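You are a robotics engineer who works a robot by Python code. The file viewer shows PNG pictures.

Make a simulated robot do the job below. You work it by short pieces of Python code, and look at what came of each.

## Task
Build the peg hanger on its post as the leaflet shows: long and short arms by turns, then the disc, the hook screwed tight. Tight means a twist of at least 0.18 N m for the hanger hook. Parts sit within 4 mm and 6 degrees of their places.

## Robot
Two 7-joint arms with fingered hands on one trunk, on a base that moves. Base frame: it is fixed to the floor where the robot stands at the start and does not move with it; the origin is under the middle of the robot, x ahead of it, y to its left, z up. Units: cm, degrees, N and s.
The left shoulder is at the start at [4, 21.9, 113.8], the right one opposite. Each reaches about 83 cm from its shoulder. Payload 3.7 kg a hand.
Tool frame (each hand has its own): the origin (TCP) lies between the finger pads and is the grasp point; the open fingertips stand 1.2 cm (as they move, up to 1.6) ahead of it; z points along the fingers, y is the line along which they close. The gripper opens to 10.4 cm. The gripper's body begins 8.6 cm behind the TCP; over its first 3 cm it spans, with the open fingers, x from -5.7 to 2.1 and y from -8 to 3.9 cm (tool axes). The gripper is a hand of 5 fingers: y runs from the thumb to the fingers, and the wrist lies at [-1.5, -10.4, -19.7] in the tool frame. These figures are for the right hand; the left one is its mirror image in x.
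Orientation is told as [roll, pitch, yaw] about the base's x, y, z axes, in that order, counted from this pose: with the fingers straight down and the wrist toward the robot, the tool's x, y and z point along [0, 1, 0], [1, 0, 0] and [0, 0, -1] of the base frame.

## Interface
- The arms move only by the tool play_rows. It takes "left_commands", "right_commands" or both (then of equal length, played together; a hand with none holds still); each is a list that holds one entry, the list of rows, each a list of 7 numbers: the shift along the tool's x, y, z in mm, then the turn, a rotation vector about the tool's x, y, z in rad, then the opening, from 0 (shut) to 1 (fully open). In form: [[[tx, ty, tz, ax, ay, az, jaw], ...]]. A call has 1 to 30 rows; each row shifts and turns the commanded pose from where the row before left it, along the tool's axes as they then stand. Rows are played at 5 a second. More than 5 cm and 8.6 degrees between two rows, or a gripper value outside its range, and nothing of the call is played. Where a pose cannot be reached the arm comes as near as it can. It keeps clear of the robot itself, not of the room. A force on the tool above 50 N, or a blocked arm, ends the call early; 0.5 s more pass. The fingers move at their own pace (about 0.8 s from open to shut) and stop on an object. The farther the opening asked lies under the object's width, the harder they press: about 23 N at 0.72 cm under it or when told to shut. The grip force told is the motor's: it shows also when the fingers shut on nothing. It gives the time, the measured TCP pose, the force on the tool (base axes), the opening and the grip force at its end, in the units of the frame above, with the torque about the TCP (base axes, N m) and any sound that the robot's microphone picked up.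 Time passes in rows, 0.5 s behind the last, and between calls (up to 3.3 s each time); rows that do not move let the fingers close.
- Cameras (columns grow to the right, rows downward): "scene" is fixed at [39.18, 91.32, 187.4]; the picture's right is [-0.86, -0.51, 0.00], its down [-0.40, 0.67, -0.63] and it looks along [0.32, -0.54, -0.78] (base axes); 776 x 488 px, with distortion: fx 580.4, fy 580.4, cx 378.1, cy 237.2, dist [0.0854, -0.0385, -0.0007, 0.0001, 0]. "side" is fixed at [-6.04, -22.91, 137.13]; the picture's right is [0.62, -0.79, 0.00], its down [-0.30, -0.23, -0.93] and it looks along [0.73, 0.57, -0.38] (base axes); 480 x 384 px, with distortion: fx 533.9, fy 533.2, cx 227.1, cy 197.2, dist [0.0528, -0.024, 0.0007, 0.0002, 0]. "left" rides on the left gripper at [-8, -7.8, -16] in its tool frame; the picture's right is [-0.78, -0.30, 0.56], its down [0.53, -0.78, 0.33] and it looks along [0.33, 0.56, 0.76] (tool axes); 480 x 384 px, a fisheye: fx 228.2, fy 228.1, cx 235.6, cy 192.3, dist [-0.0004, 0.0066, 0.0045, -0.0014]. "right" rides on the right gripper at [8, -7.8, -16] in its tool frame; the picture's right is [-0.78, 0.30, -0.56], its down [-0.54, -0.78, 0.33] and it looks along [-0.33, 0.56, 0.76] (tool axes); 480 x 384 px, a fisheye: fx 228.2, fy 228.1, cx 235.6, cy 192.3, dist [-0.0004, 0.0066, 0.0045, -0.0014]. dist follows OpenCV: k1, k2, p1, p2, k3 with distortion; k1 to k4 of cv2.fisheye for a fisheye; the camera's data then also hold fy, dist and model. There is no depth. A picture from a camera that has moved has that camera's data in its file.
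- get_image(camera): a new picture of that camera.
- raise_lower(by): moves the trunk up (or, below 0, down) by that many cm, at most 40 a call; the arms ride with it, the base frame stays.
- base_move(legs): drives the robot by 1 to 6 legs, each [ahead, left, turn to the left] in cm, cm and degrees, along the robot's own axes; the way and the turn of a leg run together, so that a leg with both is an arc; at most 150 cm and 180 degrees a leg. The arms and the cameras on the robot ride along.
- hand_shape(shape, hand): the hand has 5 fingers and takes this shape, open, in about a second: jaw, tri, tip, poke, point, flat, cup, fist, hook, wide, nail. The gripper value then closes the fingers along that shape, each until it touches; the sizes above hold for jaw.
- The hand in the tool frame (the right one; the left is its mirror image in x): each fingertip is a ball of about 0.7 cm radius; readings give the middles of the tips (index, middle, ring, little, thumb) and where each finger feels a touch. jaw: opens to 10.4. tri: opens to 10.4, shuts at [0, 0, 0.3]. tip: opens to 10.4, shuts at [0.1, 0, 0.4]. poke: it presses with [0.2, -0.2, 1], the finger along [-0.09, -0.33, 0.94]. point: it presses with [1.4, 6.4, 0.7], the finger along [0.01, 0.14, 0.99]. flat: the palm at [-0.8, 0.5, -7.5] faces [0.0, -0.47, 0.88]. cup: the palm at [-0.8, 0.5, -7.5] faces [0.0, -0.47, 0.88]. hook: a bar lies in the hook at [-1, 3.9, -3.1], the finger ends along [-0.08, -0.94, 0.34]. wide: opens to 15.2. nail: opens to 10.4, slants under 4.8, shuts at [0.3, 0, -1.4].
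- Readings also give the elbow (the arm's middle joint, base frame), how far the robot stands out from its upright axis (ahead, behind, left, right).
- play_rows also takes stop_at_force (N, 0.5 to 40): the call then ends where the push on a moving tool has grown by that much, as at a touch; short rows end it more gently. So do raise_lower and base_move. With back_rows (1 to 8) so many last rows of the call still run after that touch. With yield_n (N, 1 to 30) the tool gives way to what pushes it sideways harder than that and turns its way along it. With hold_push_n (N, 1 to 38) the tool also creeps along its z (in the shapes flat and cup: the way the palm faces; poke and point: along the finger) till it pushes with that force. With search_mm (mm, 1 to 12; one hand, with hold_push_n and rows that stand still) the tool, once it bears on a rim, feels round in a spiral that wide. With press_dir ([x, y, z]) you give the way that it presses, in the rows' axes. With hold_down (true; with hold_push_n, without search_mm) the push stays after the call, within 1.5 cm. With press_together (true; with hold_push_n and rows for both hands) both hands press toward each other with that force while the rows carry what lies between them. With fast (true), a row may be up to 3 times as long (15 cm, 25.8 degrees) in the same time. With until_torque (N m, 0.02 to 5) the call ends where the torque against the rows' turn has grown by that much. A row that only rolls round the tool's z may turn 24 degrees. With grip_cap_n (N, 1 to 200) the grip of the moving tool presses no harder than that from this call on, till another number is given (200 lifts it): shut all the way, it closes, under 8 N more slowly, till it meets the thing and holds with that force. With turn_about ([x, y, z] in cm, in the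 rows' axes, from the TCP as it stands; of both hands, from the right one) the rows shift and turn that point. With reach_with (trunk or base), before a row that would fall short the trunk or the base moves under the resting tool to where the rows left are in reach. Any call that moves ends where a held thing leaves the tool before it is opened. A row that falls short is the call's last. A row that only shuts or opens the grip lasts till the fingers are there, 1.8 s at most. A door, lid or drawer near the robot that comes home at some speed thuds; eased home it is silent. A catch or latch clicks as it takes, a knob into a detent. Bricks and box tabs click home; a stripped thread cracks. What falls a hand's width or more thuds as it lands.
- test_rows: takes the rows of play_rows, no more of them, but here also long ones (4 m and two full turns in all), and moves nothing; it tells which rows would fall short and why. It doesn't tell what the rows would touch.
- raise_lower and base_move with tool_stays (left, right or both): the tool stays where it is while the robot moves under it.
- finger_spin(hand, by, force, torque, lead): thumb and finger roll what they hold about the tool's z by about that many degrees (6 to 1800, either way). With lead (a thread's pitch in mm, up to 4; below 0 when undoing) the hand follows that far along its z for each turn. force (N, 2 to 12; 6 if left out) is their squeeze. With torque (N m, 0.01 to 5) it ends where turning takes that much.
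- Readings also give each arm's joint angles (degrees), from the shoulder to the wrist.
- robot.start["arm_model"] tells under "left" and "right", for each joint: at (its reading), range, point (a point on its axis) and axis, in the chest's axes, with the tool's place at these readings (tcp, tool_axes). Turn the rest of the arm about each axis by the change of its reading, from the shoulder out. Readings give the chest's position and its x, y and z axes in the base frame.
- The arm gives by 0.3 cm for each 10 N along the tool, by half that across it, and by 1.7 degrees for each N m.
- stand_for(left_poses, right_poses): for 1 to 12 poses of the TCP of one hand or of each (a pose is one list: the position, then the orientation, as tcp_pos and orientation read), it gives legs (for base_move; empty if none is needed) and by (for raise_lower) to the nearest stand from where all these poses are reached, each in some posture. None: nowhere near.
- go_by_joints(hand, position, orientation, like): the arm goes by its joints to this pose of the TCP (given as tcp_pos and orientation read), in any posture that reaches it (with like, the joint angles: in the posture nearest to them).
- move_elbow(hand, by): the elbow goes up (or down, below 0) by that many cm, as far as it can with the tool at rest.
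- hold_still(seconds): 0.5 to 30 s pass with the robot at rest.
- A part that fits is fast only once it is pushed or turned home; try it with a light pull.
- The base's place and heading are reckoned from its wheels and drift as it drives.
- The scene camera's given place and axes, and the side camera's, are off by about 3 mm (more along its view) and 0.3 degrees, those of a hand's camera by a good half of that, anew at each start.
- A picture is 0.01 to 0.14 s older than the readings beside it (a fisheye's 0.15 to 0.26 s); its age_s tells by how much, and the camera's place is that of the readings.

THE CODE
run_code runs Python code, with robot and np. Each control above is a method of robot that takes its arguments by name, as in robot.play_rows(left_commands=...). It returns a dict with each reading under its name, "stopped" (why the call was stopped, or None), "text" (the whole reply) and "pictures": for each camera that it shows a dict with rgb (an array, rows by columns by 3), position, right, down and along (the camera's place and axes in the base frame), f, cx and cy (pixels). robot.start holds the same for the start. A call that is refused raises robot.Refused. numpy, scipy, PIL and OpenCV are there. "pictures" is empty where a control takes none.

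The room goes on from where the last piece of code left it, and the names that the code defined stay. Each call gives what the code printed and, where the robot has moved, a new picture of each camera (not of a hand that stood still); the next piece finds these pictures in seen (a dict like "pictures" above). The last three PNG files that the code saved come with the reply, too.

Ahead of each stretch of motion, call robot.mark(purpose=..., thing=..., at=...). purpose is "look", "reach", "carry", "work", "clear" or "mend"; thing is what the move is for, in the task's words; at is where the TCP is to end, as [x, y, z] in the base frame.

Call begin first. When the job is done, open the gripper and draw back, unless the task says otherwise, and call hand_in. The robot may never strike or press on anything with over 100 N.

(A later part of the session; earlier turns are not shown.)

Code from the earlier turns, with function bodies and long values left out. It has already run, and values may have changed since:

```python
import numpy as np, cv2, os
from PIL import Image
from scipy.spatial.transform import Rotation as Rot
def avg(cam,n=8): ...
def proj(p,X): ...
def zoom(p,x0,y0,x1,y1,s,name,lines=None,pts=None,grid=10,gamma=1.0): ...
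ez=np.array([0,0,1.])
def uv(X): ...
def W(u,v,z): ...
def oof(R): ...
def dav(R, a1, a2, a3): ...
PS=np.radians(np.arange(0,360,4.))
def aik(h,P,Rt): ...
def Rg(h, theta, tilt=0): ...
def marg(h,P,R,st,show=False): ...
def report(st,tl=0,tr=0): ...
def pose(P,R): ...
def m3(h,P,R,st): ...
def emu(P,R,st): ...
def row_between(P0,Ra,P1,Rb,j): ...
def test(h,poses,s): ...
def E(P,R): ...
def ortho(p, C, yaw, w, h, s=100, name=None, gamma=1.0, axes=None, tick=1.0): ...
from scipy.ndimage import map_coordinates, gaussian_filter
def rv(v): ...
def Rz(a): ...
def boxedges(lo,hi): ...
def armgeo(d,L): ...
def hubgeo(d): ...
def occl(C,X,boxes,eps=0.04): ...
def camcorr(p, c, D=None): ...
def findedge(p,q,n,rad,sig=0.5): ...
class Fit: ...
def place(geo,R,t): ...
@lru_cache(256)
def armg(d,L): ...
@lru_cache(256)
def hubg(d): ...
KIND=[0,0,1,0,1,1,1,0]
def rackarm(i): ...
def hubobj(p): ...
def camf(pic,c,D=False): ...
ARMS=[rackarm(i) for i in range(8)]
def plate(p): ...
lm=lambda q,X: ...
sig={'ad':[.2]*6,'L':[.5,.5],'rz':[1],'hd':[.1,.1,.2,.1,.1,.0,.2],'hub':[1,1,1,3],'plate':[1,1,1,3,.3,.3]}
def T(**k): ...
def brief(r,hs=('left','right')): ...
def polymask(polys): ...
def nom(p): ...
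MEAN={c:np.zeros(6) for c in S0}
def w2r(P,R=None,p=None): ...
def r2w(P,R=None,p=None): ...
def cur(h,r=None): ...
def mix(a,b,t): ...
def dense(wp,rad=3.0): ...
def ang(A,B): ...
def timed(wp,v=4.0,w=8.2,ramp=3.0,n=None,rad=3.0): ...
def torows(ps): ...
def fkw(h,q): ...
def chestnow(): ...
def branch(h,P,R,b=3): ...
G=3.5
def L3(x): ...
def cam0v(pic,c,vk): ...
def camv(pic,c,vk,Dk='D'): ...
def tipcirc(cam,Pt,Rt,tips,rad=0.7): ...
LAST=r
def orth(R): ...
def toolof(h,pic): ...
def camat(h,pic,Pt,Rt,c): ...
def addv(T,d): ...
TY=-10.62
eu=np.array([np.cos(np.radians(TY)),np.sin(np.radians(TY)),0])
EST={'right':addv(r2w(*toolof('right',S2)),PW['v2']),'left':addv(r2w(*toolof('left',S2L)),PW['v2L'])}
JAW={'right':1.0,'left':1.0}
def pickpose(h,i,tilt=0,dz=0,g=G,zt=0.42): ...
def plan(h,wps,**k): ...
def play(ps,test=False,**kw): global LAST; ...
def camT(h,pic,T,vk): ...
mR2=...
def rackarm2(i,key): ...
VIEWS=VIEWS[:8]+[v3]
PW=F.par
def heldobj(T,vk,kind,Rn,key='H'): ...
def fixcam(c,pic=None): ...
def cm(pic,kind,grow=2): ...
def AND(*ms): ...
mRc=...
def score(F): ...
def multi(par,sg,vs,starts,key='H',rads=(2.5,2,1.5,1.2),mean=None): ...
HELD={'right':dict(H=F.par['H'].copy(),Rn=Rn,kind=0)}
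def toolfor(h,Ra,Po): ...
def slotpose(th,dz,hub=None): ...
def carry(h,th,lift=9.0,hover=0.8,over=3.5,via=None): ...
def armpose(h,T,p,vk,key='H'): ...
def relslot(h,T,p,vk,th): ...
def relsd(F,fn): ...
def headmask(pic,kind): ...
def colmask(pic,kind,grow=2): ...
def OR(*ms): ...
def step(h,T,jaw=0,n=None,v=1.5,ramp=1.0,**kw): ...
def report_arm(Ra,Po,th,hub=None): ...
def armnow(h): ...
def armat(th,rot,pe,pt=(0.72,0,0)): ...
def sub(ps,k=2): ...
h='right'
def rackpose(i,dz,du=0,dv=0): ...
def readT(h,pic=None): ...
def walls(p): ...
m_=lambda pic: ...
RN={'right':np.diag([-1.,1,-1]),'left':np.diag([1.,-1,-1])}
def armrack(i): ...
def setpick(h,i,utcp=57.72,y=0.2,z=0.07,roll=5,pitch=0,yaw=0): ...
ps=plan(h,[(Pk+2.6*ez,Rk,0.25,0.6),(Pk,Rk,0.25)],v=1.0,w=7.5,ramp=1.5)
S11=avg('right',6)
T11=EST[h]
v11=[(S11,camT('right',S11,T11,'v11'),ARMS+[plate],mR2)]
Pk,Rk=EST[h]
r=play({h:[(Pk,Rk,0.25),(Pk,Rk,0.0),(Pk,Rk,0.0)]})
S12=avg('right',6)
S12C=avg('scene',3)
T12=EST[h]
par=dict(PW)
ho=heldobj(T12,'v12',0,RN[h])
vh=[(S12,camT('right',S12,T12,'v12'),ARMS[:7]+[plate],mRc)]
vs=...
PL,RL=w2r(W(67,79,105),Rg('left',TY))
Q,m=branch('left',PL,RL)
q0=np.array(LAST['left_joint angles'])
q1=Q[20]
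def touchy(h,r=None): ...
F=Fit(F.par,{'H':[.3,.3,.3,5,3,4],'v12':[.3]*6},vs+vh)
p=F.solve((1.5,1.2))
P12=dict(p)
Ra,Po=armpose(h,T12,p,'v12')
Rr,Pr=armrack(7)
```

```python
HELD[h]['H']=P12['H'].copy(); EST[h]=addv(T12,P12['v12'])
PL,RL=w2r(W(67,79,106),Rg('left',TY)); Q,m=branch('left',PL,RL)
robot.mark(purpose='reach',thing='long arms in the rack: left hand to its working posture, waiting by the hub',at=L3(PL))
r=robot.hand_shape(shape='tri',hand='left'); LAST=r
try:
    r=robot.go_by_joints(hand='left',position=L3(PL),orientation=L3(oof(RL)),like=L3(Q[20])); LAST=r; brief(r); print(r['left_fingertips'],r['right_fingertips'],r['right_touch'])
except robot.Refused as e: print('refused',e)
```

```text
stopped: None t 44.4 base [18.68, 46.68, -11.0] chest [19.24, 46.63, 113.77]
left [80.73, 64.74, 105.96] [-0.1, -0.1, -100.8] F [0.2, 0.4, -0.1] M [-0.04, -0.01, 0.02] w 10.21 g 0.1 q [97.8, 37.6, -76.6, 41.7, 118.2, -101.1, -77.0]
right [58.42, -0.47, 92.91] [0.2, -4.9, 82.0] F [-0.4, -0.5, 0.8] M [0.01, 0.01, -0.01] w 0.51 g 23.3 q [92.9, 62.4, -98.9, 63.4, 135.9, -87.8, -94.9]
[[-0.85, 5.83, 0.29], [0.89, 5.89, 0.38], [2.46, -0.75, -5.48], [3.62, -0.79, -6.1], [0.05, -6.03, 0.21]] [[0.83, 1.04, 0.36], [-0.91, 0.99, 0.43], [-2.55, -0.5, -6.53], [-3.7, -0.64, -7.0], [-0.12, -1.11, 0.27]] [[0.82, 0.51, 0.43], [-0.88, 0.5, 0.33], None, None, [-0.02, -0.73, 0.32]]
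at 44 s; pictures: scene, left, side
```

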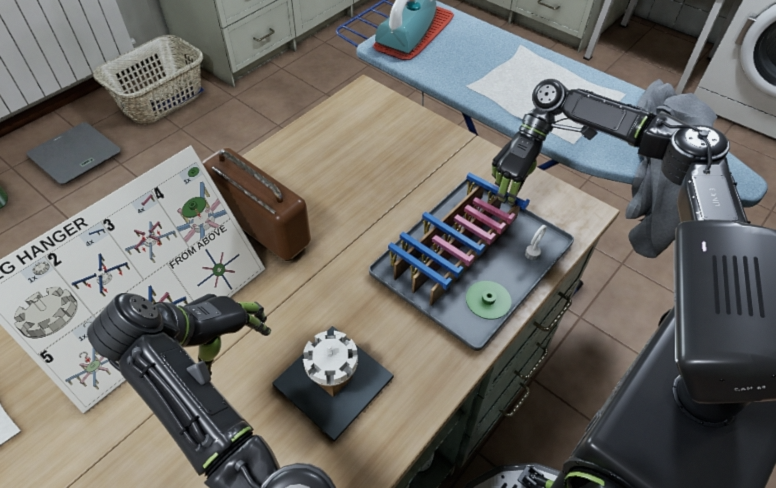

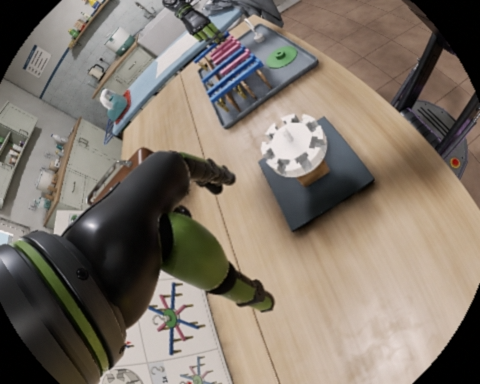

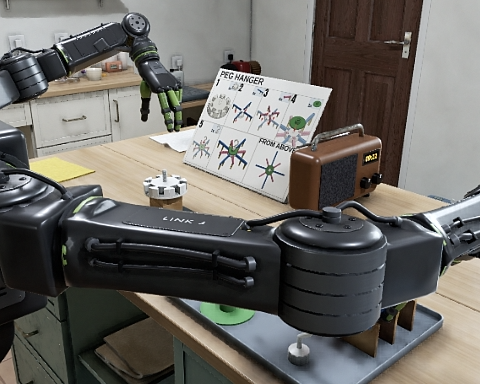

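```python
def cornerpose(h,th,c,al,be,yaw=0):
    # c: place of the head's low inner corner (slot frame, y counted away from the hand camera); al: tip up; be: roll, far side low
    sg=1 if h=='right' else -1
    return armat(th,[-sg*be,-al,sg*yaw],[c[0],sg*c[1],c[2]],pt=(0,sg*0.885,0))
def sync(h,pic=None):
    # long moves: trust the read orientation more than a picture's
    Tr=r2w(*cur(h)); EST[h]=(EST[h][0],mix(EST[h]+(0,),Tr+(0,),0.7)[1])
h='right'; sync(h); P,R=EST[h]; Pe,Re=toolfor(h,*cornerpose(h,-90,(0.13,0.75,0.9),12,8))
ps=plan(h,[(P+9*ez,R,0,2.0),(Pe+3.0*ez,Re,0,2.5),(Pe,Re,0)],v=3.6,w=8.0,ramp=3)
print(uv(Pe),oof(Re)); play({h:ps},test=True)
robot.mark(purpose='carry',thing='long arm (first) to its slot in the hub',at=L3(w2r(toolfor(h,*slotpose(-90,-1.65))[0])))
r=play({h:ps}); print(r['right_fingertips'],r.get('right_touch'))
PICS={c:avg(c,8 if c in('left','right') else 3) for c in ('left','right','scene','side')}
zoom(PICS['right'],90,120,330,300,5,'a.png'); zoom(PICS['left'],235,70,345,190,9,'b.png'); zoom(PICS['scene'],295,290,405,400,9,'c.png')
```

```text
[59.34896575 59.529124   99.2905989 ] [-12.10352399   1.2549246  -14.77565604]
20 rows; every row is in reach
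stopped: None t 49.5 base [18.68, 46.68, -11.0] chest [19.47, 46.89, 113.62]
right [69.2, 46.56, 99.28] [-12.0, 1.2, -15.1] F [-0.3, -0.6, 0.4] M [0.02, 0.03, 0.0] w 0.52 g 23.2 q [109.3, -7.5, -102.3, 79.4, 75.3, -89.3, 86.4]
  est-read [0.19 0.42 0.01] [-0.09  0.08  0.  ]
   ["right joints allow a turn about the tool's z of: [40.0, -130.0]"]
[[0.79, 0.86, 0.39], [-0.91, 0.99, 0.43], [-2.55, -0.5, -6.53], [-3.7, -0.64, -7.0], [-0.12, -1.11, 0.27]] [[0.75, 0.51, 0.34], [-0.92, 0.6, 0.22], None, None, [-0.14, -0.59, 0.35]]
at 50 s; pictures: scene, right, side, a.png, b.png, c.png
```

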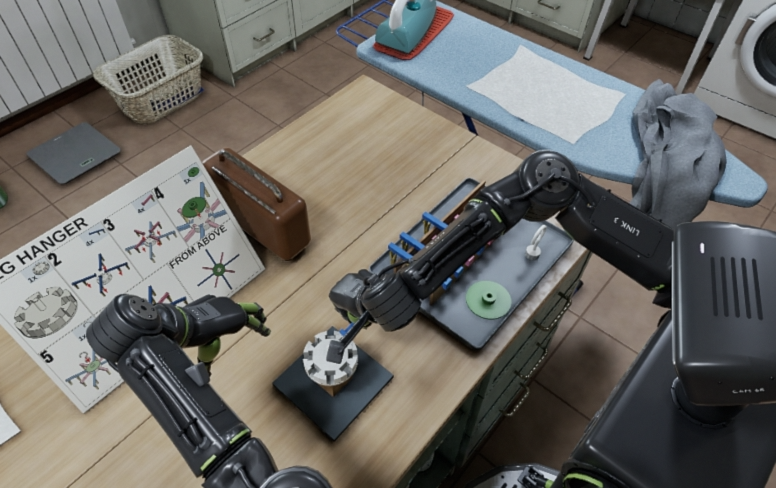

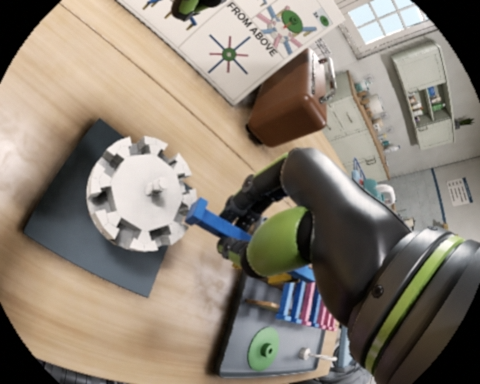

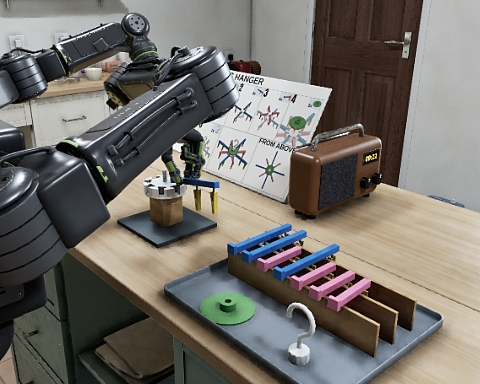

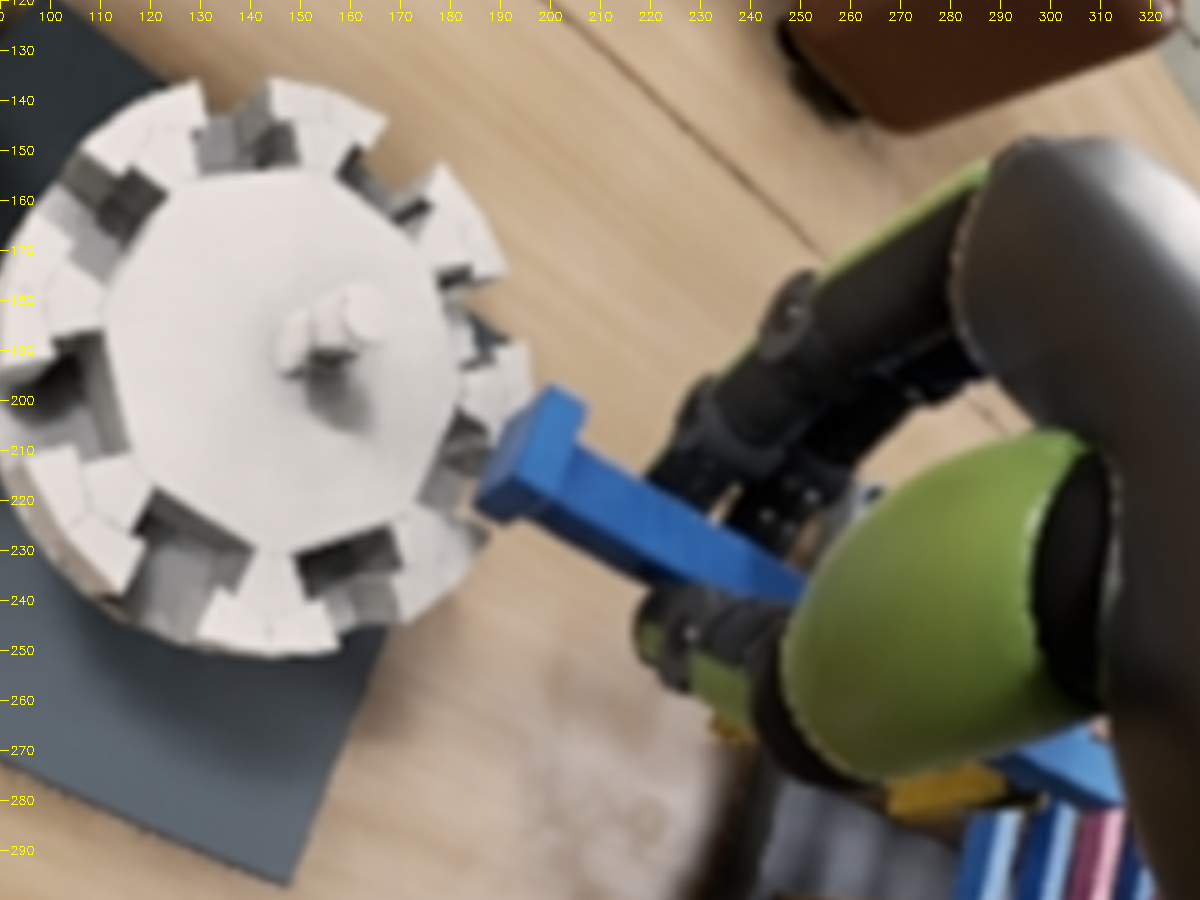

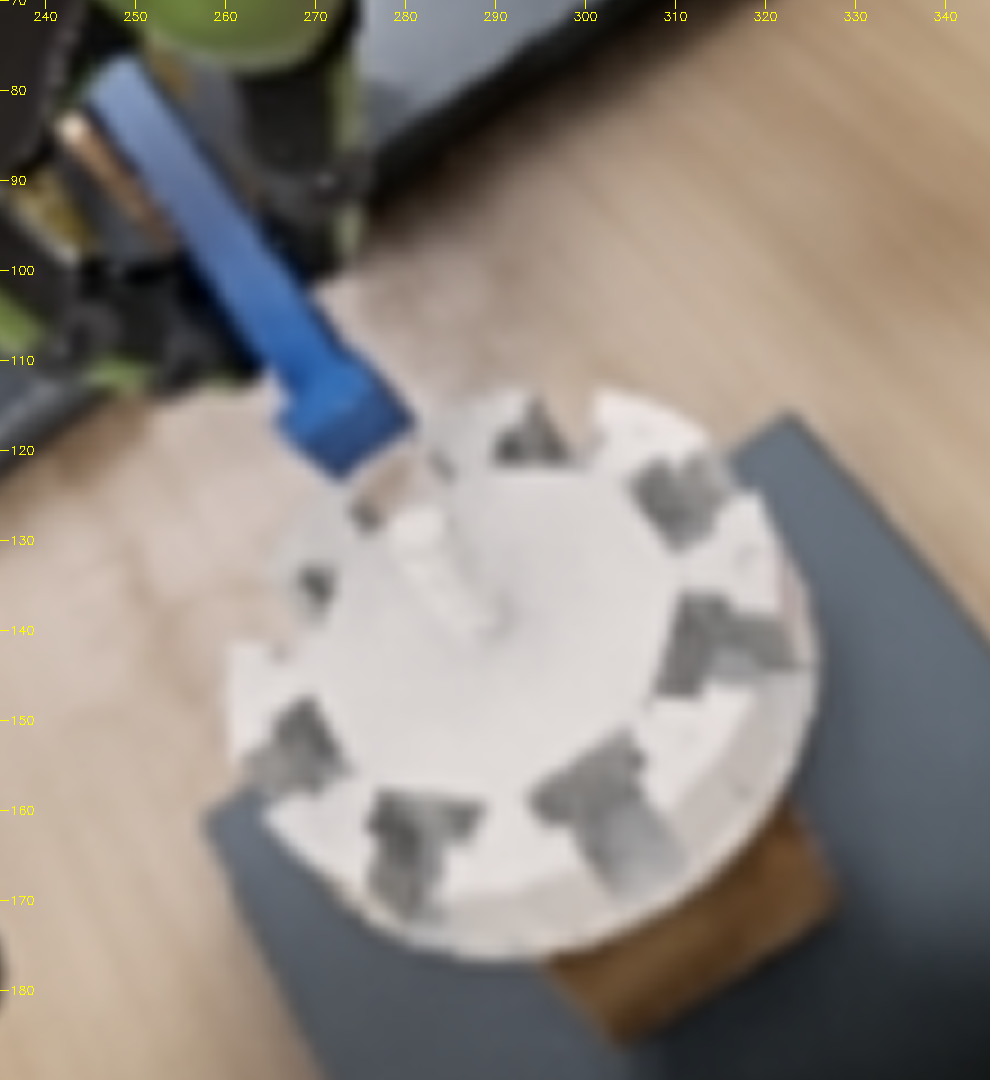

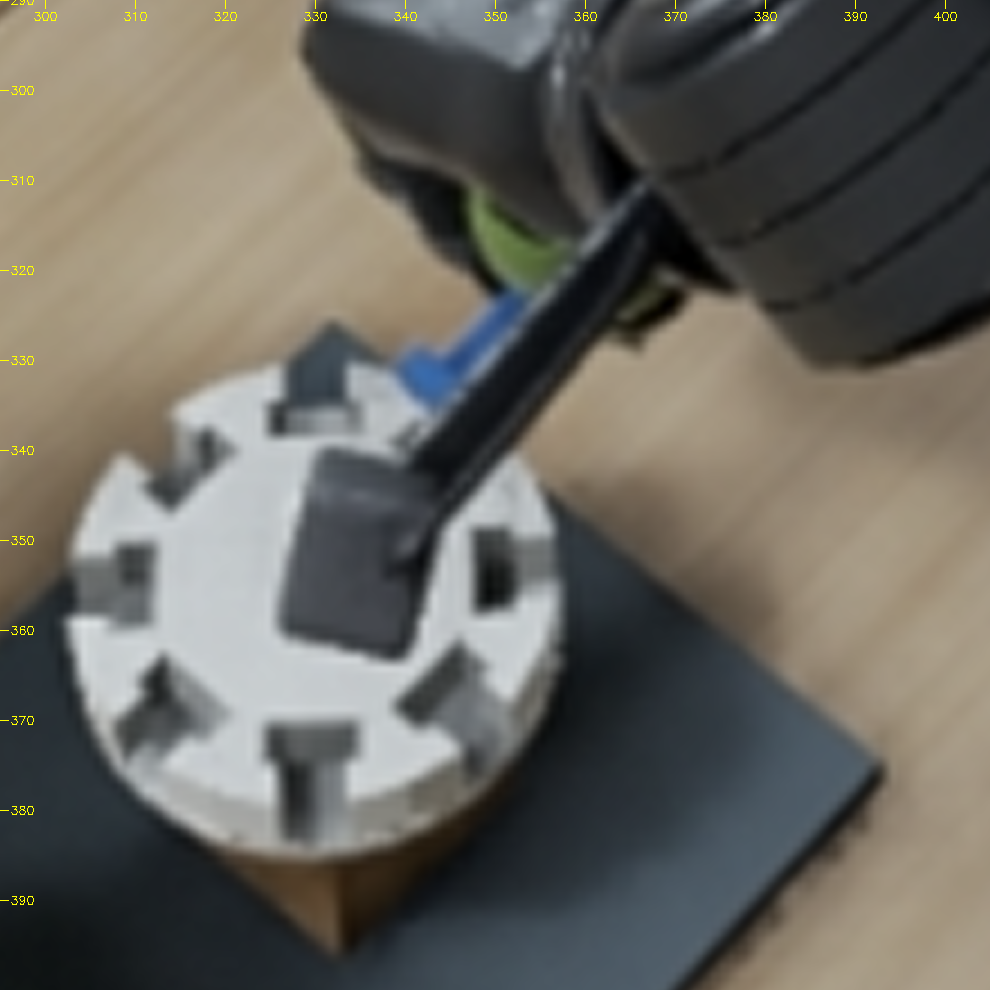

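```python
def handocc(h,T,vk,yf=0.55,yt=-0.65):
    Bx=[([-1.7,yf,-1.5],[1.6,4.2,1.1]),([-1.8,2,-8],[1.7,4.6,-1]),([-.9,-3.2,-2],[.9,yt,1.0]),([-1.4,-5,-9],[1.7,-1.7,-1.5]),([-5.8,-8,-14],[2.4,4,-6.5]),([-5,-1.5,-7],[-1.8,4,-3.3]),([-6,-16,-25],[3,-3,-12])]
    Bx=[(np.array(a,float),np.array(b,float)) for a,b in Bx]
    if h=='left': Bx=[(np.array([-b[0],a[1],a[2]]),np.array([-a[0],b[1],b[2]])) for a,b in Bx]
    def f(p):
        Pt,Rt=addv(T,p[vk]); return np.zeros((0,2,3)),[(Rt,Pt,a,b) for a,b in Bx]
    return f
def whitem(pic,grow=2):
    im=pic['rgb'].astype(int); mx=im.max(2); mn=im.min(2); m=cv2.dilate(((mn>120)&(mx-mn<0.13*mx)).astype(np.uint8),np.ones((2*grow+1,2*grow+1),np.uint8)); H_,W_=m.shape
    return lambda q,X: m[np.clip(np.round(q[:,1]).astype(int),0,H_-1),np.clip(np.round(q[:,0]).astype(int),0,W_-1)]>0
def mirror(m): return lambda q,X: m(np.c_[471.2-q[:,0],q[:,1]],X)
mRo=polymask([[(190,300),(232,265),(250,230),(285,205),(230,185),(235,165),(300,140),(480,200),(480,384),(300,384),(290,290),(200,315)]])
mRg=polymask([[(213,238),(222,234),(246,240),(252,228),(240,226),(217,213),(228,190),(260,160),(300,140),(480,200),(480,384),(300,384),(318,330),(312,265),(280,278),(245,283),(213,255)]])
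def ownmask(h,op=False): m=mRo if op else mRg; return m if h=='right' else mirror(m)
PLACED={}
def placedobj(th):
    def f(p):
        Ra,Po=slotpose(th,-1.66,p['hub']); return place(armg(tuple(p['ad']),p['L'][PLACED[th]]),Ra@rv([0,1.0,0]),Po)
    return f
def noedge(o): return lambda p:(np.zeros((0,2,3)),o(p)[1])
def snap(cams=('left','right','scene','side')): return {c:avg(c,8 if c in('left','right') else 3) for c in cams}
def cornerrel(h,th,Ra,Po,hub):
    sg=1 if h=='right' else -1; Rs,Ps=slotpose(th,0,hub); c=Rs.T@(Po+Ra@np.array([0,sg*.885,0])-Ps)*[1,sg,1]; rr=np.degrees(Rot.from_matrix(Rs.T@Ra).as_rotvec())
    return np.r_[c,-rr[1],-sg*rr[0],sg*rr[2]]
def measure(h,th,PICS,first=False,cams=None,Hs=(.1,.1,.15,2,2,1.5),starts=None,show=True,xm=None):
    o='left' if h=='right' else 'right'; cams=cams or list(PICS); kind=HELD[h]['kind']; T=EST[h]; To=EST[o]; xm=xm or {}
    par=dict(PW); par['v']=np.zeros(6); par['vo']=np.zeros(6); par['H']=HELD[h]['H'].copy(); ho=heldobj(T,'v',kind,HELD[h]['Rn']); oc=handocc(h,T,'v'); pl=[noedge(placedobj(t)) for t in PLACED]
    vh=[];vs=[]
    for c in cams:
        pic=PICS[c]; nb=(lambda a,b:(lambda q,X:~a(q,X)&~b(q,X)))(cm(pic,0,2),cm(pic,1,2)); ex=xm.get(c,lambda q,X:np.ones(len(q),bool))
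        if c==h:
            cf=camT(h,pic,T,'v'); vh.append((pic,cf,[hubobj,plate,noedge(ho)]+pl,AND(ownmask(h),nb))); vs.append((pic,cf,[ho,noedge(hubobj)],AND(cm(pic,kind,2),ownmask(h),ex)))
        elif c==o:
            cf=camT(o,pic,To,'vo'); vh.append((pic,cf,[hubobj,plate,noedge(ho),oc]+pl,AND(ownmask(o,JAW[o]>0.6),nb))); vs.append((pic,cf,[ho,noedge(hubobj),oc]+pl,AND(cm(pic,kind,2),ownmask(o,JAW[o]>0.6),ex)))
        else:
            cf=fixcam(c,pic); vh.append((pic,cf,[hubobj,noedge(ho),oc]+pl,AND(whitem(pic),nb,ex))); vs.append((pic,cf,[ho,noedge(hubobj),oc]+pl,AND(cm(pic,kind,1),ex)))
    ih=cams.index(h)
    if first:
        F=multi(par,{'v':[.4]*6},[vh[ih]],[[0]*6,[.2,0,0,0,0,0],[-.2,0,0,0,0,0],[0,.2,0,0,0,0],[0,-.2,0,0,0,0]],key='v',rads=(4,3,2,1.5)); p=F.par
    else: p=Fit(par,{'v':[.3]*6},[vh[ih]]).solve((3,2,1.5),verbose=False)
    if o in cams: p=Fit(p,{'vo':[.3]*6},[vh[cams.index(o)]]).solve((3,2.5,2,1.5),verbose=False)
    if starts: p=multi(p,{'H':[.3,.3,.3,4,4,4]},vs,starts,rads=(3,2,1.5)).par
    sg={'H':list(Hs),'v':[.3]*6,'vo':[.3]*6,'hub':[.05,.05,.02,.7]}
    F=Fit(p,sg,vs+vh,mean=par); p=F.solve((2,1.5,1.2,1.2))
    c=cornerrel(h,th,*armpose(h,T,p,'v'),p['hub'])
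    print('H',p['H'].round(2),F.sd['H'].round(2),'v',p['v'].round(2),'hub',(p['hub']-PW['hub']).round(2)); print('CORNER',c[:3].round(3),'up,roll,yaw',c[3:].round(1))
    if show:
        ims=[]
        for i,cn in enumerate(cams):
            cam=vs[i][1](p); Ra,Po=armpose(h,T,p,'v'); ctr=Po+Ra@np.array([1.0,0,.6]); u=proj(cam,ctr)[0]; half=2.9*cam['f']/np.linalg.norm(ctr-cam['position']); sc=280/half
            G_=Fit(p,{},[(vs[i][0],vs[i][1],[ho,hubobj]+pl,None)]); G_.M=[F.M[i]]; im=G_.show(0,(u[0]-half,u[1]-half,u[0]+half,u[1]+half),sc,None,gamma=0.8); ims.append(cv2.resize(im,(560,560)))
        while len(ims)%2: ims.append(np.zeros_like(ims[0]))
        Image.fromarray(np.vstack([np.hstack(ims[i:i+2]) for i in range(0,len(ims),2)])).save('a.png')
    return dict(p=p,F=F,c=c,T=T,To=To,vs=vs,vh=vh,h=h,cams=cams)
def accept(M):
    h=M['h']; o='left' if h=='right' else 'right'; p=M['p']; EST[h]=addv(M['T'],p['v']); HELD[h]['H']=p['H'].copy(); PW['hub']=p['hub'].copy()
    if o in M['cams']: EST[o]=addv(M['To'],p['vo'])
EST['left']=readT('left',PICS['left']); JAW['left']=1.0
M=measure('right',-90,PICS,first=True,Hs=(.2,.2,.3,4,4,3),starts=[[0,0,0,0,0,0],[0,.1,0,0,0,-1.5],[0,0,.15,0,1.5,0]])
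print(touchy('right'))
for sub_ in (['right'],['right','left'],['right','side'],['right','scene']):
    I=[M['cams'].index(c) for c in sub_]; F=Fit(M['p'],{'H':[.5,.5,.5,5,5,5]},[M['vs'][i] for i in I]); q=F.solve((1.5,1.2),verbose=False); print(sub_,q['H'].round(2),cornerrel('right',-90,*armpose('right',M['T'],q,'v'),q['hub']).round(2))
```

```text
374.1 [-0.16 -0.16  0.05 -0.27 -0.28  0.08]
   374.1 [-0.16 -0.16  0.05 -0.27 -0.28  0.08]
   374.1 [-0.16 -0.16  0.05 -0.27 -0.28  0.08]
   374.1 [-0.16 -0.16  0.05 -0.27 -0.28  0.08]
   374.1 [-0.16 -0.16  0.05 -0.27 -0.28  0.08]
   93.6 [ 0.35 -0.02  0.13 -5.15 -0.42  1.09]
   95.3 [ 0.34 -0.01  0.13 -4.92 -0.5   1.05]
   93.0 [ 0.36 -0.01  0.13 -5.14 -0.42  1.08]
n,med|res|: [(31, 0.39), (76, 0.27), (10, 0.59), (21, 0.12), (254, 0.13), (453, 0.13), (126, 0.13), (50, 0.18)]
H [ 0.35 -0.03  0.12 -5.57 -0.45  1.12] [0.03 0.04 0.06 1.51 0.45 0.25] v [-0.15 -0.17  0.05 -0.18 -0.2   0.1 ] hub [ 0.01 -0.01 -0.01  0.04]
CORNER [0.525 0.821 0.799] up,roll,yaw [12.5  7.  -2.3]
-0.017500000000000016
['right'] [ 0.27  0.13  0.36 -3.83 -1.63  0.44] [ 0.7   1.02  0.53 13.73  5.23 -2.78]
['right', 'left'] [ 0.34  0.01  0.12 -4.06 -1.05  0.84] [ 0.55  0.88  0.78 13.13  5.49 -2.4 ]
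['right', 'side'] [ 0.32  0.05  0.22 -4.11 -1.1   0.71] [ 0.6   0.93  0.69 13.19  5.53 -2.54]
['right', 'scene'] [ 0.27  0.13  0.37 -3.85 -1.64  0.44] [ 0.7   1.02  0.53 13.73  5.25 -2.78]
at 50 s; pictures: a.png
```

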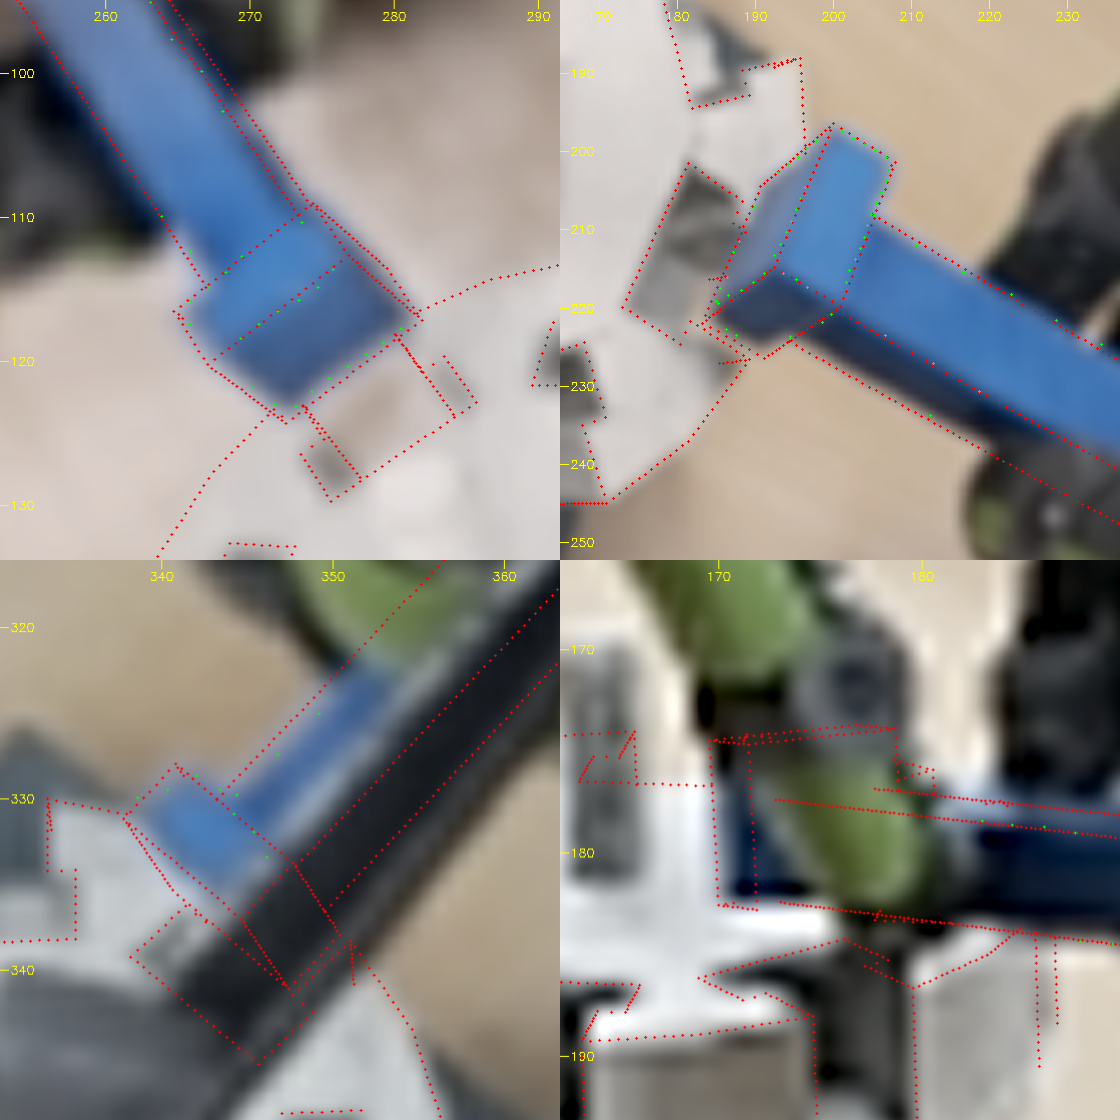

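```python
from scipy.ndimage import spline_filter
GAM=2.2
def findedge(p,q,n,rad,sig=0.4):
    key='_s%.2f'%GAM
    if key not in p: p[key]=[spline_filter(gaussian_filter((p['rgb'][...,k].astype(np.float32)/255)**GAM,sig),3) for k in range(3)]
    s=np.arange(-rad-1.5,rad+1.51,0.125); t=np.c_[-n[:,1],n[:,0]]; prof=0
    for o in (-0.6,0,0.6):
        U=q[:,None,:]+s[None,:,None]*n[:,None,:]+o*t[:,None,:]
        prof=prof+np.stack([map_coordinates(f,[U[...,1],U[...,0]],order=3,prefilter=False,mode='nearest') for f in p[key]],2)/3
    gm=255*np.clip(prof,1e-4,None)**(1/GAM)
    g=np.linalg.norm(prof[:,8:]-prof[:,:-8],axis=2); gg=np.linalg.norm(gm[:,8:]-gm[:,:-8],axis=2); s=s[4:-4]
    pk=np.zeros_like(g,bool); pk[:,1:-1]=(g[:,1:-1]>=g[:,:-2])&(g[:,1:-1]>g[:,2:]); pk&=(np.abs(s)<=rad)
    sc=np.where(pk,gg*np.exp(-0.5*(s/(0.8*rad))**2),0); i=sc.argmax(1); a=np.arange(len(q)); ok=sc[a,i]>0; i=np.clip(i,1,len(s)-2)
    den=g[a,i-1]-2*g[a,i]+g[a,i+1]; off=np.where(den<0,0.5*(g[a,i-1]-g[a,i+1])/np.minimum(den,-1e-9),0)
    return s[i]+0.125*np.clip(off,-1,1),np.where(ok,gg[a,i],0)
base=dict(PW); base.update({'v':M['p']['v'],'vo':M['p']['vo'],'H':M['p']['H']})
for GAM in (1.0,1.6,2.2,3.0):
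    print('GAM',GAM)
    F=Fit(base,{'ad':[.1]*6,'v2':[.3]*6,'v3':[.3]*6},[VIEWS[6]]); q=F.solve((1.5,1.2)); print(' rack right',q['ad'].round(3))
    F=Fit(base,{'ad':[.1]*6,'side':[.1]*6,'scene':[.1]*6},VIEWS[:2]); q=F.solve((1.5,1.2)); print(' rack fixed',q['ad'].round(3))
    F=Fit(base,{'ad':[.1]*6,'H':[.2,.2,.2,3,3,3]},M['vs']); q=F.solve((1.5,1.2)); print(' held',q['ad'].round(3),q['H'].round(2))
    F=Fit(base,{'hd':[.1,.1,.1,.1,.1,0,.1],'v':[.1]*6},M['vh'][1:2]); q=F.solve((1.5,1.2)); print(' hub right',q['hd'].round(3),q['v'].round(2))
    F=Fit(base,{'hd':[.1,.1,.1,.1,.1,0,.1],'vo':[.1]*6},M['vh'][0:1]); q=F.solve((1.5,1.2)); print(' hub left',q['hd'].round(3),q['vo'].round(2))
```

```text
GAM 1.0
n,med|res|: [(549, 0.15)]
 rack right [ 0.759  1.801  1.649 -0.029  1.225  1.053]
n,med|res|: [(868, 0.12), (953, 0.11)]
 rack fixed [ 0.777  1.778  1.658 -0.029  1.194  1.076]
n,med|res|: [(31, 0.18), (85, 0.16), (11, 0.55), (17, 0.16)]
 held [0.722 1.731 1.628 0.004 1.166 1.067] [ 0.35 -0.02  0.1  -4.57 -0.25  1.06]
n,med|res|: [(456, 0.14)]
 hub right [3.008 3.806 4.634 0.919 0.625 1.7   4.702] [-0.14 -0.18  0.   -0.22 -0.22  0.09]
n,med|res|: [(263, 0.13)]
 hub left [3.011 3.817 4.638 0.905 0.62  1.7   4.703] [-0.14  0.14  0.13 -0.01 -0.24  0.22]
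GAM 1.6
n,med|res|: [(547, 0.13)]
 rack right [ 0.736  1.754  1.665 -0.017  1.151  1.073]
n,med|res|: [(865, 0.1), (953, 0.1)]
 rack fixed [ 0.748  1.769  1.656 -0.034  1.147  1.067]
n,med|res|: [(31, 0.16), (84, 0.13), (11, 0.56), (17, 0.13)]
 held [0.735 1.745 1.652 0.006 1.148 1.087] [ 0.36 -0.03  0.12 -5.31 -0.17  1.09]
n,med|res|: [(456, 0.11)]
 hub right [2.991 3.816 4.622 0.932 0.633 1.7   4.686] [-0.14 -0.19 -0.01 -0.2  -0.21  0.1 ]
n,med|res|: [(261, 0.13)]
 hub left [2.998 3.817 4.629 0.918 0.629 1.7   4.702] [-0.14  0.14  0.14  0.   -0.24  0.22]
GAM 2.2
n,med|res|: [(540, 0.17)]
 rack right [ 0.722  1.729  1.663 -0.031  1.097  1.068]
n,med|res|: [(857, 0.11), (966, 0.12)]
 rack fixed [ 0.729  1.765  1.656 -0.04   1.111  1.06 ]
n,med|res|: [(30, 0.18), (85, 0.14), (11, 0.55), (16, 0.11)]
 held [0.754 1.762 1.661 0.001 1.141 1.093] [ 0.36 -0.02  0.13 -6.11 -0.12  1.15]
n,med|res|: [(454, 0.11)]
 hub right [2.976 3.822 4.611 0.941 0.64  1.7   4.672] [-0.13 -0.2  -0.03 -0.19 -0.2   0.11]
n,med|res|: [(256, 0.14)]
 hub left [2.985 3.817 4.619 0.931 0.638 1.7   4.696] [-0.14  0.13  0.12  0.   -0.24  0.22]
GAM 3.0
n,med|res|: [(530, 0.21)]
 rack right [ 0.677  1.714  1.653 -0.047  1.043  1.055]
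n,med|res|: [(836, 0.14), (975, 0.14)]
 rack fixed [ 0.708  1.759  1.654 -0.041  1.072  1.052]
n,med|res|: [(29, 0.19), (83, 0.19), (11, 0.47), (15, 0.1)]
 held [ 0.77   1.772  1.67  -0.01   1.124  1.092] [ 0.36 -0.01  0.14 -6.54  0.02  1.24]
n,med|res|: [(454, 0.11)]
 hub right [2.962 3.83  4.601 0.951 0.649 1.7   4.658] [-0.13 -0.2  -0.04 -0.18 -0.2   0.12]
n,med|res|: [(254, 0.16)]
 hub left [2.968 3.817 4.607 0.944 0.647 1.7   4.688] [-0.14  0.12  0.1   0.01 -0.24  0.22]
at 50 s; pictures: none, as the robot has not moved
```

```python
GAM=1.62
PW['ad']=np.array([0.737,1.755,1.66,-0.01,1.15,1.075]); PW['hd']=np.array([2.995,3.817,4.625,0.927,0.632,1.7,4.69])
keep={k:PW[k].copy() for k in ('a6','a7','hub')}
par=dict(PW); par['a6']=np.array([56.02,6.044,-10.67]); par['a7']=np.array([55.308,2.304,-10.6]); par['hub']=np.array([70.659,54.379,96.977,-10.576])
s2=dict(sig); s2['ad']=[.005]*6; s2['hd']=[.005]*5+[0,.005]
F=Fit(par,s2,VIEWS,mean=MEAN); p=F.solve((1.5,1.2,1.2))
for k in s2: print(k,np.round(p[k],3),np.round(p[k]-par[k],2))
for k in s2:
    if k in keep: PW[k]=keep[k]+(p[k]-par[k])
    else: PW[k]=p[k]
M=measure('right',-90,PICS,Hs=(.2,.2,.3,4,4,3),starts=[[-.1,.08,.15,0,0,-2.3]],xm={'scene':lambda q,X:q[:,0]<0})
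for sub_ in (['right'],['right','left'],['right','side']):
    I=[M['cams'].index(c) for c in sub_]; F=Fit(M['p'],{'H':[.5,.5,.5,5,5,5]},[M['vs'][i] for i in I]); q=F.solve((1.5,1.2),verbose=False); print(sub_,q['H'].round(2),cornerrel('right',-90,*armpose('right',M['T'],q,'v'),q['hub']).round(2))
```

```text
n,med|res|: [(951, 0.07), (1049, 0.1), (431, 0.07), (432, 0.09), (276, 0.16), (304, 0.15), (657, 0.11), (277, 0.14), (581, 0.16)]
ad [ 0.736  1.755  1.661 -0.011  1.15   1.074] [-0. -0.  0. -0.  0. -0.]
L [15.25   9.515] [-0.01 -0.07]
rz [92.578] [0.06]
hd [2.997 3.817 4.626 0.926 0.631 1.7   4.69 ] [ 0.  0.  0. -0. -0.  0.  0.]
hub [ 70.607  54.28   97.052 -10.56 ] [-0.05 -0.1   0.08  0.02]
plate [ 70.657  54.285  87.673 -10.498   7.919   2.528] [-0.04 -0.09  0.09  0.   -0.02  0.01]
a0 [ 60.22   28.335 -10.617] [-0.01 -0.06  0.04]
a1 [ 59.516  24.617 -10.622] [-0.   -0.05 -0.03]
a2 [ 58.823  20.899 -10.556] [-0.01 -0.04 -0.06]
a3 [ 58.111  17.191 -10.698] [-0.01 -0.04  0.04]
a4 [ 57.423  13.472 -10.731] [-0.01 -0.04  0.02]
a5 [ 56.712   9.755 -10.74 ] [-0.01 -0.02 -0.04]
a6 [ 56.021   6.025 -10.677] [ 0.   -0.02 -0.01]
a7 [ 55.313   2.292 -10.591] [ 0.01 -0.01  0.01]
scene [ 0.143 -0.211 -0.151 -0.022  0.054  0.084] [ 0.06 -0.05  0.18  0.    0.01  0.  ]
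side [-0.06  -0.235  0.103 -0.002  0.136 -0.162] [ 0.09 -0.01  0.13  0.01 -0.03  0.02]
left [ 0.056 -0.027  0.275  0.005  0.122 -0.007] [ 0.06 -0.01 -0.01  0.02 -0.    0.  ]
right [ 0.099  0.094  0.095 -0.118  0.103 -0.176] [-0.   -0.04 -0.02 -0.03  0.02 -0.01]
D [-0.028  0.526  0.34 ] [ 0.02 -0.04  0.02]
v0L [ 0.014  0.022 -0.028  0.025 -0.002 -0.005] [-0.02  0.    0.02  0.02 -0.02 -0.  ]
v0R [-0.041 -0.039  0.036  0.002  0.016  0.015] [-0.01  0.04  0.01 -0.01  0.01 -0.03]
v1L [ 0.052 -0.035 -0.02  -0.062  0.023 -0.019] [ 0.01  0.   -0.01  0.    0.    0.01]
v1R [-0.052  0.035 -0.068  0.022  0.131  0.058] [-0.01 -0.   -0.   -0.01  0.02 -0.  ]
v2 [ 0.035 -0.002 -0.084 -0.062 -0.05  -0.064] [ 0.    0.03 -0.    0.01  0.01  0.01]
v2L [-0.035  0.002 -0.011 -0.031  0.043 -0.005] [-0.   -0.03 -0.02 -0.02  0.01 -0.01]
D1 [-0.243  0.179  0.515] [-0.01 -0.08  0.01]
v3 [ 0.056  0.123  0.174  0.089 -0.149  0.007] [ 0.03 -0.    0.    0.   -0.    0.03]
a6b [ 56.031   6.15  -10.36 ] [-0.01 -0.02  0.04]
   100.4 [ 0.39 -0.04  0.03 -5.33 -0.28  1.07]
n,med|res|: [(33, 0.22), (86, 0.18), (0, 0), (17, 0.16), (259, 0.12), (455, 0.11), (0, 0), (48, 0.13)]
H [ 0.39 -0.04  0.04 -5.4  -0.22  1.08] [0.03 0.03 0.06 1.27 0.45 0.26] v [-0.15 -0.3   0.04 -0.13 -0.14  0.13] hub [ 0.06  0.01 -0.01  0.02]
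CORNER [0.506 0.83  0.808] up,roll,yaw [12.2  6.9 -2.3]
['right'] [ 0.37 -0.01  0.07 -5.07 -0.97  0.75] [ 0.56  0.87  0.74 13.    6.54 -2.56]
['right', 'left'] [ 0.39 -0.05 -0.01 -5.17 -0.76  0.9 ] [ 0.51  0.83  0.83 12.79  6.66 -2.43]
['right', 'side'] [ 0.37 -0.    0.1  -5.19 -0.64  0.83] [ 0.56  0.88  0.73 12.66  6.67 -2.51]
at 50 s; pictures: a.png
```

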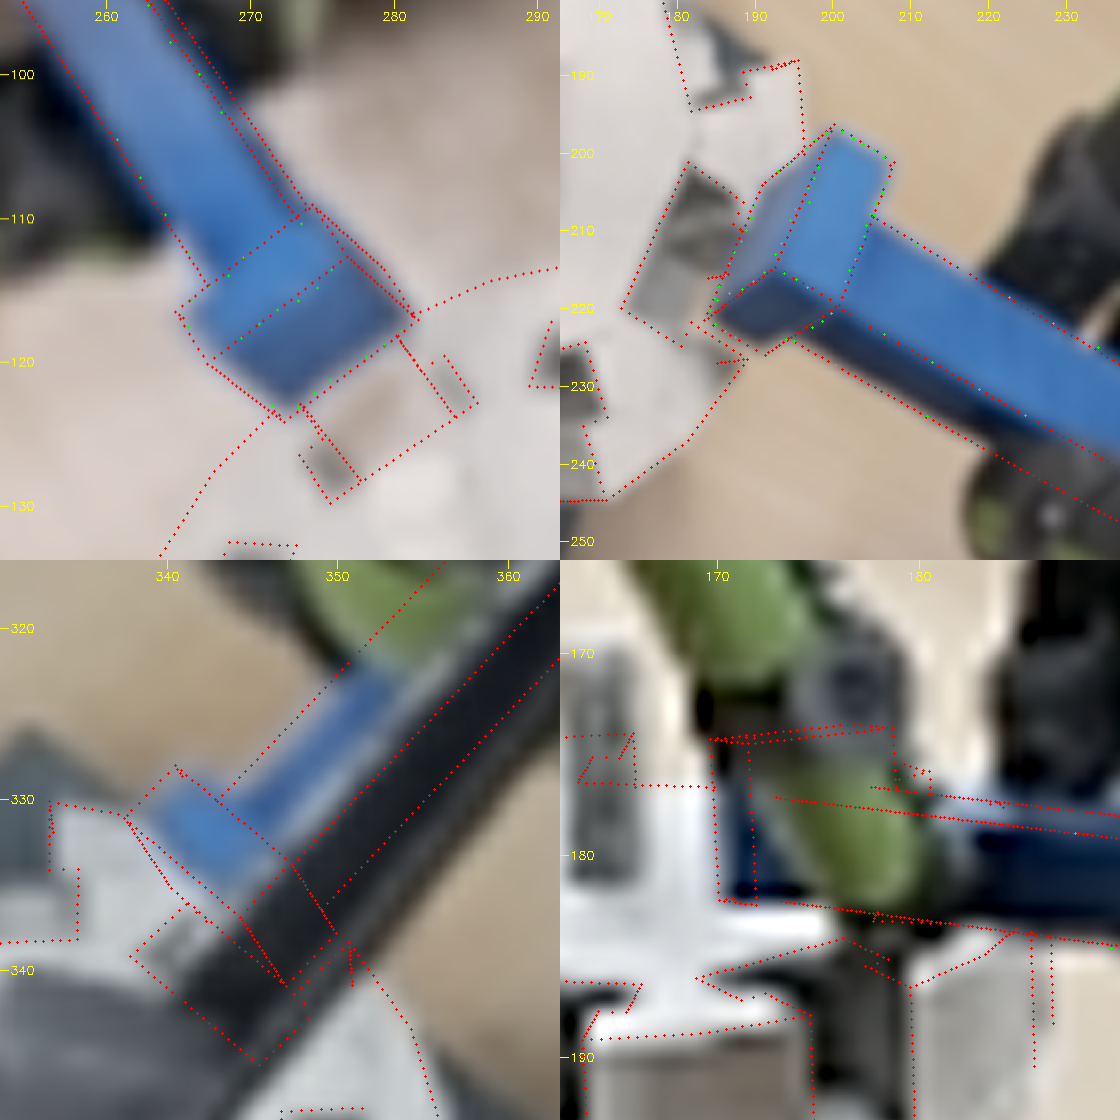

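```python
accept(M); RHEAD=3.04
def goc(h,th,keys,k=2,hold=0,**kw):
    ps=[EST[h]+(0,)]+[toolfor(h,*cornerpose(h,th,a[:3],*a[3:]))+(0,) for a in keys]
    ps=sub(ps,k); r=play({h:ps+[ps[-1]]*hold},**kw); print('  ',r[h+'_fingertips'][:2],r[h+'_fingertips'][4],r.get(h+'_touch')); return r
r=goc('right',-90,[(0.10,0.80,0.15,12,8,-0.5)],k=3)
PICS=snap(('left','right','side')); M=measure('right',-90,PICS,Hs=(.05,.05,.05,1,.7,.7))
```

```text
stopped: None t 50.6 base [18.68, 46.68, -11.0] chest [19.4, 46.92, 113.89]
right [69.39, 47.12, 98.68] [-11.7, 2.4, -13.2] F [0.1, -0.4, -0.1] M [0.0, 0.0, -0.01] w 0.52 g 23.0 q [104.3, -7.0, -97.6, 78.4, 70.3, -91.9, 83.1]
  est-read [ 0.01 -0.06 -0.01] [-0.19  0.03 -0.14]
   ["right joints allow a turn about the tool's z of: [40.0, -120.0]"]
   [[0.79, 0.86, 0.39], [-0.91, 0.99, 0.43]] [-0.12, -1.11, 0.27] [[0.9, 0.55, 0.35], [-0.96, 0.57, 0.36], None, None, [-0.08, -0.55, 0.27]]
n,med|res|: [(36, 0.22), (87, 0.22), (14, 0.15), (262, 0.12), (455, 0.11), (41, 0.17)]
H [ 0.39 -0.04  0.03 -5.44 -0.3   1.12] [0.02 0.02 0.04 0.81 0.34 0.2 ] v [ 0.   -0.    0.12 -0.04 -0.13 -0.09] hub [ 0.02  0.01 -0.01  0.15]
CORNER [0.116 0.783 0.276] up,roll,yaw [12.1  7.9 -0.7]
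at 51 s; pictures: scene, right, side, a.png
```

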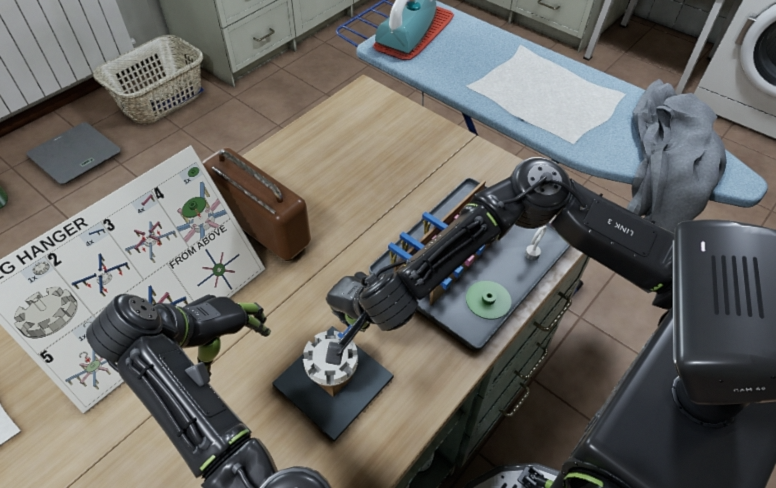

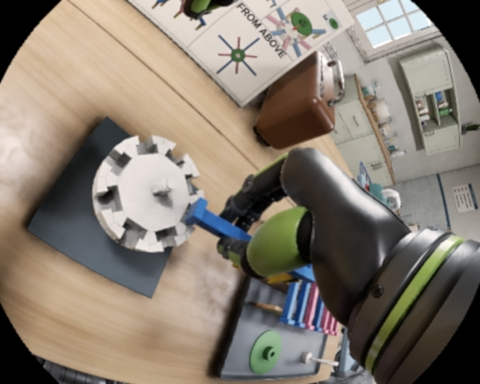

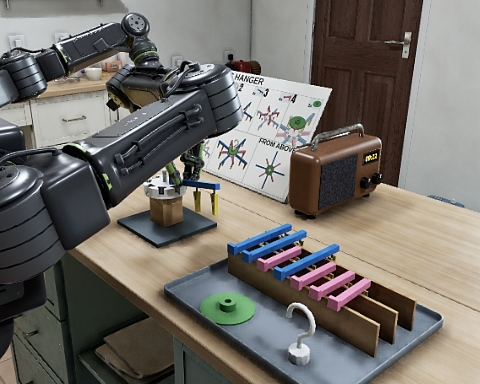

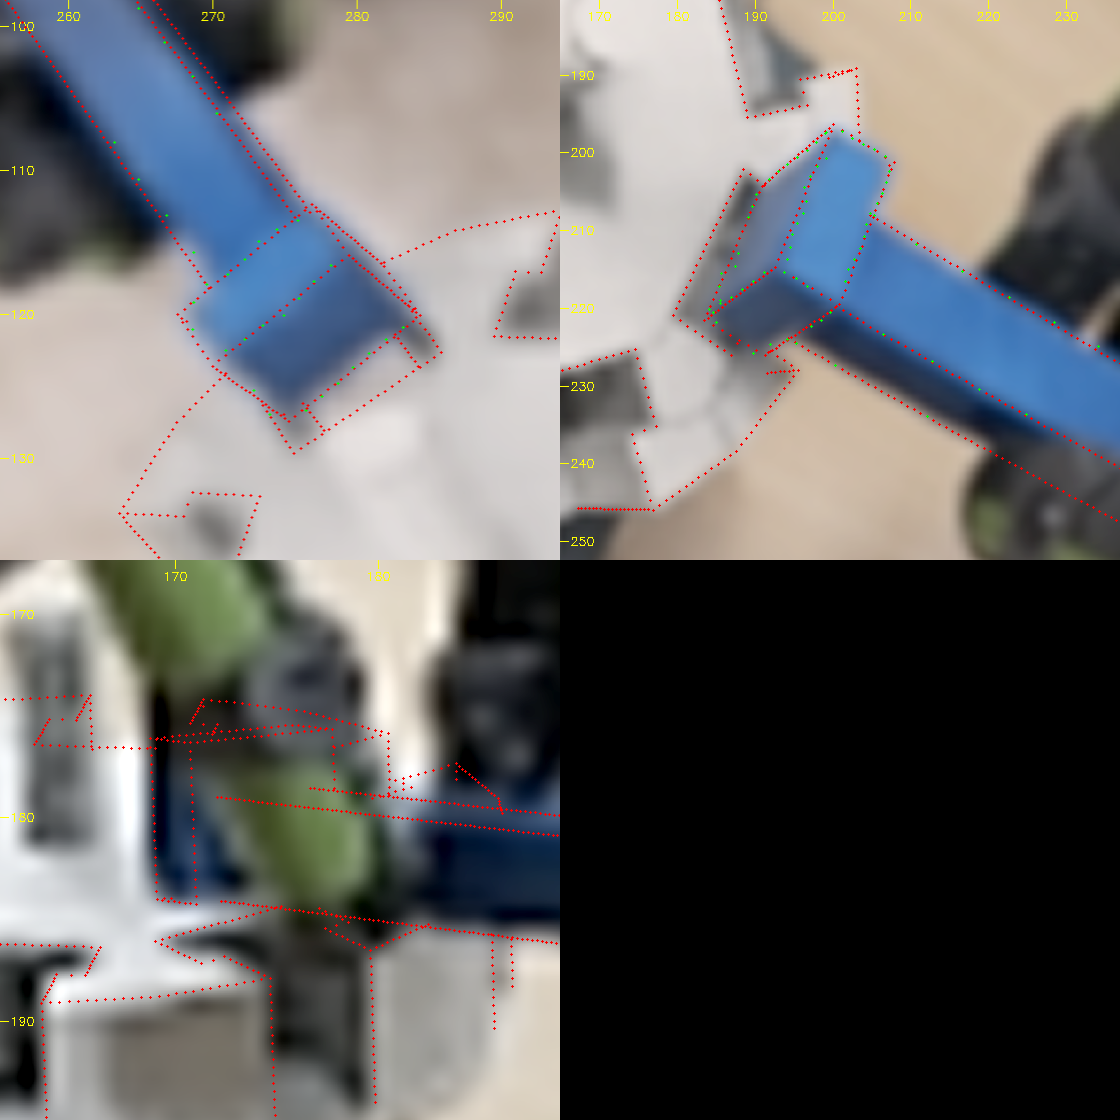

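```python
accept(M)
r=goc('right',-90,[(0.09,0.82,-0.06,12,8,-0.5),(0.02,0.88,-0.18,12,7.5,-0.5),(0.0,0.89,-0.27,10,6,-0.5)],k=2,hold=2,stop_at_force=3)
PICS=snap(('left','right','side')); M=measure('right',-90,PICS,Hs=(.05,.05,.05,1,1.5,1))
```

```text
stopped: None t 52.3 base [18.68, 46.68, -11.0] chest [19.36, 46.89, 113.92]
right [69.32, 47.07, 97.89] [-9.4, 0.6, -13.2] F [0.2, -0.1, 0.1] M [0.03, -0.02, 0.0] w 0.52 g 23.1 q [100.9, -5.1, -94.9, 81.9, 64.6, -93.0, 85.6]
  est-read [0.17 0.04 0.19] [-0.41 -0.14  0.1 ]
   ["right joints allow a turn about the tool's z of: [40.0, -130.0]"]
   [[0.79, 0.86, 0.39], [-0.91, 0.99, 0.43]] [-0.12, -1.11, 0.27] [[0.75, 0.48, 0.43], [-0.86, 0.58, 0.32], None, None, [-0.03, -0.6, 0.3]]
n,med|res|: [(27, 0.17), (91, 0.21), (15, 0.18), (250, 0.12), (446, 0.11), (29, 0.16)]
H [ 0.4  -0.03  0.02 -5.4   0.48  0.89] [0.02 0.02 0.04 0.79 0.39 0.23] v [-0.09 -0.01 -0.06  0.16  0.07  0.1 ] hub [ 0.01  0.02 -0.01  0.1 ]
CORNER [ 0.032  0.81  -0.26 ] up,roll,yaw [ 9.1  6.  -0.7]
at 52 s; pictures: scene, right, side, a.png
```

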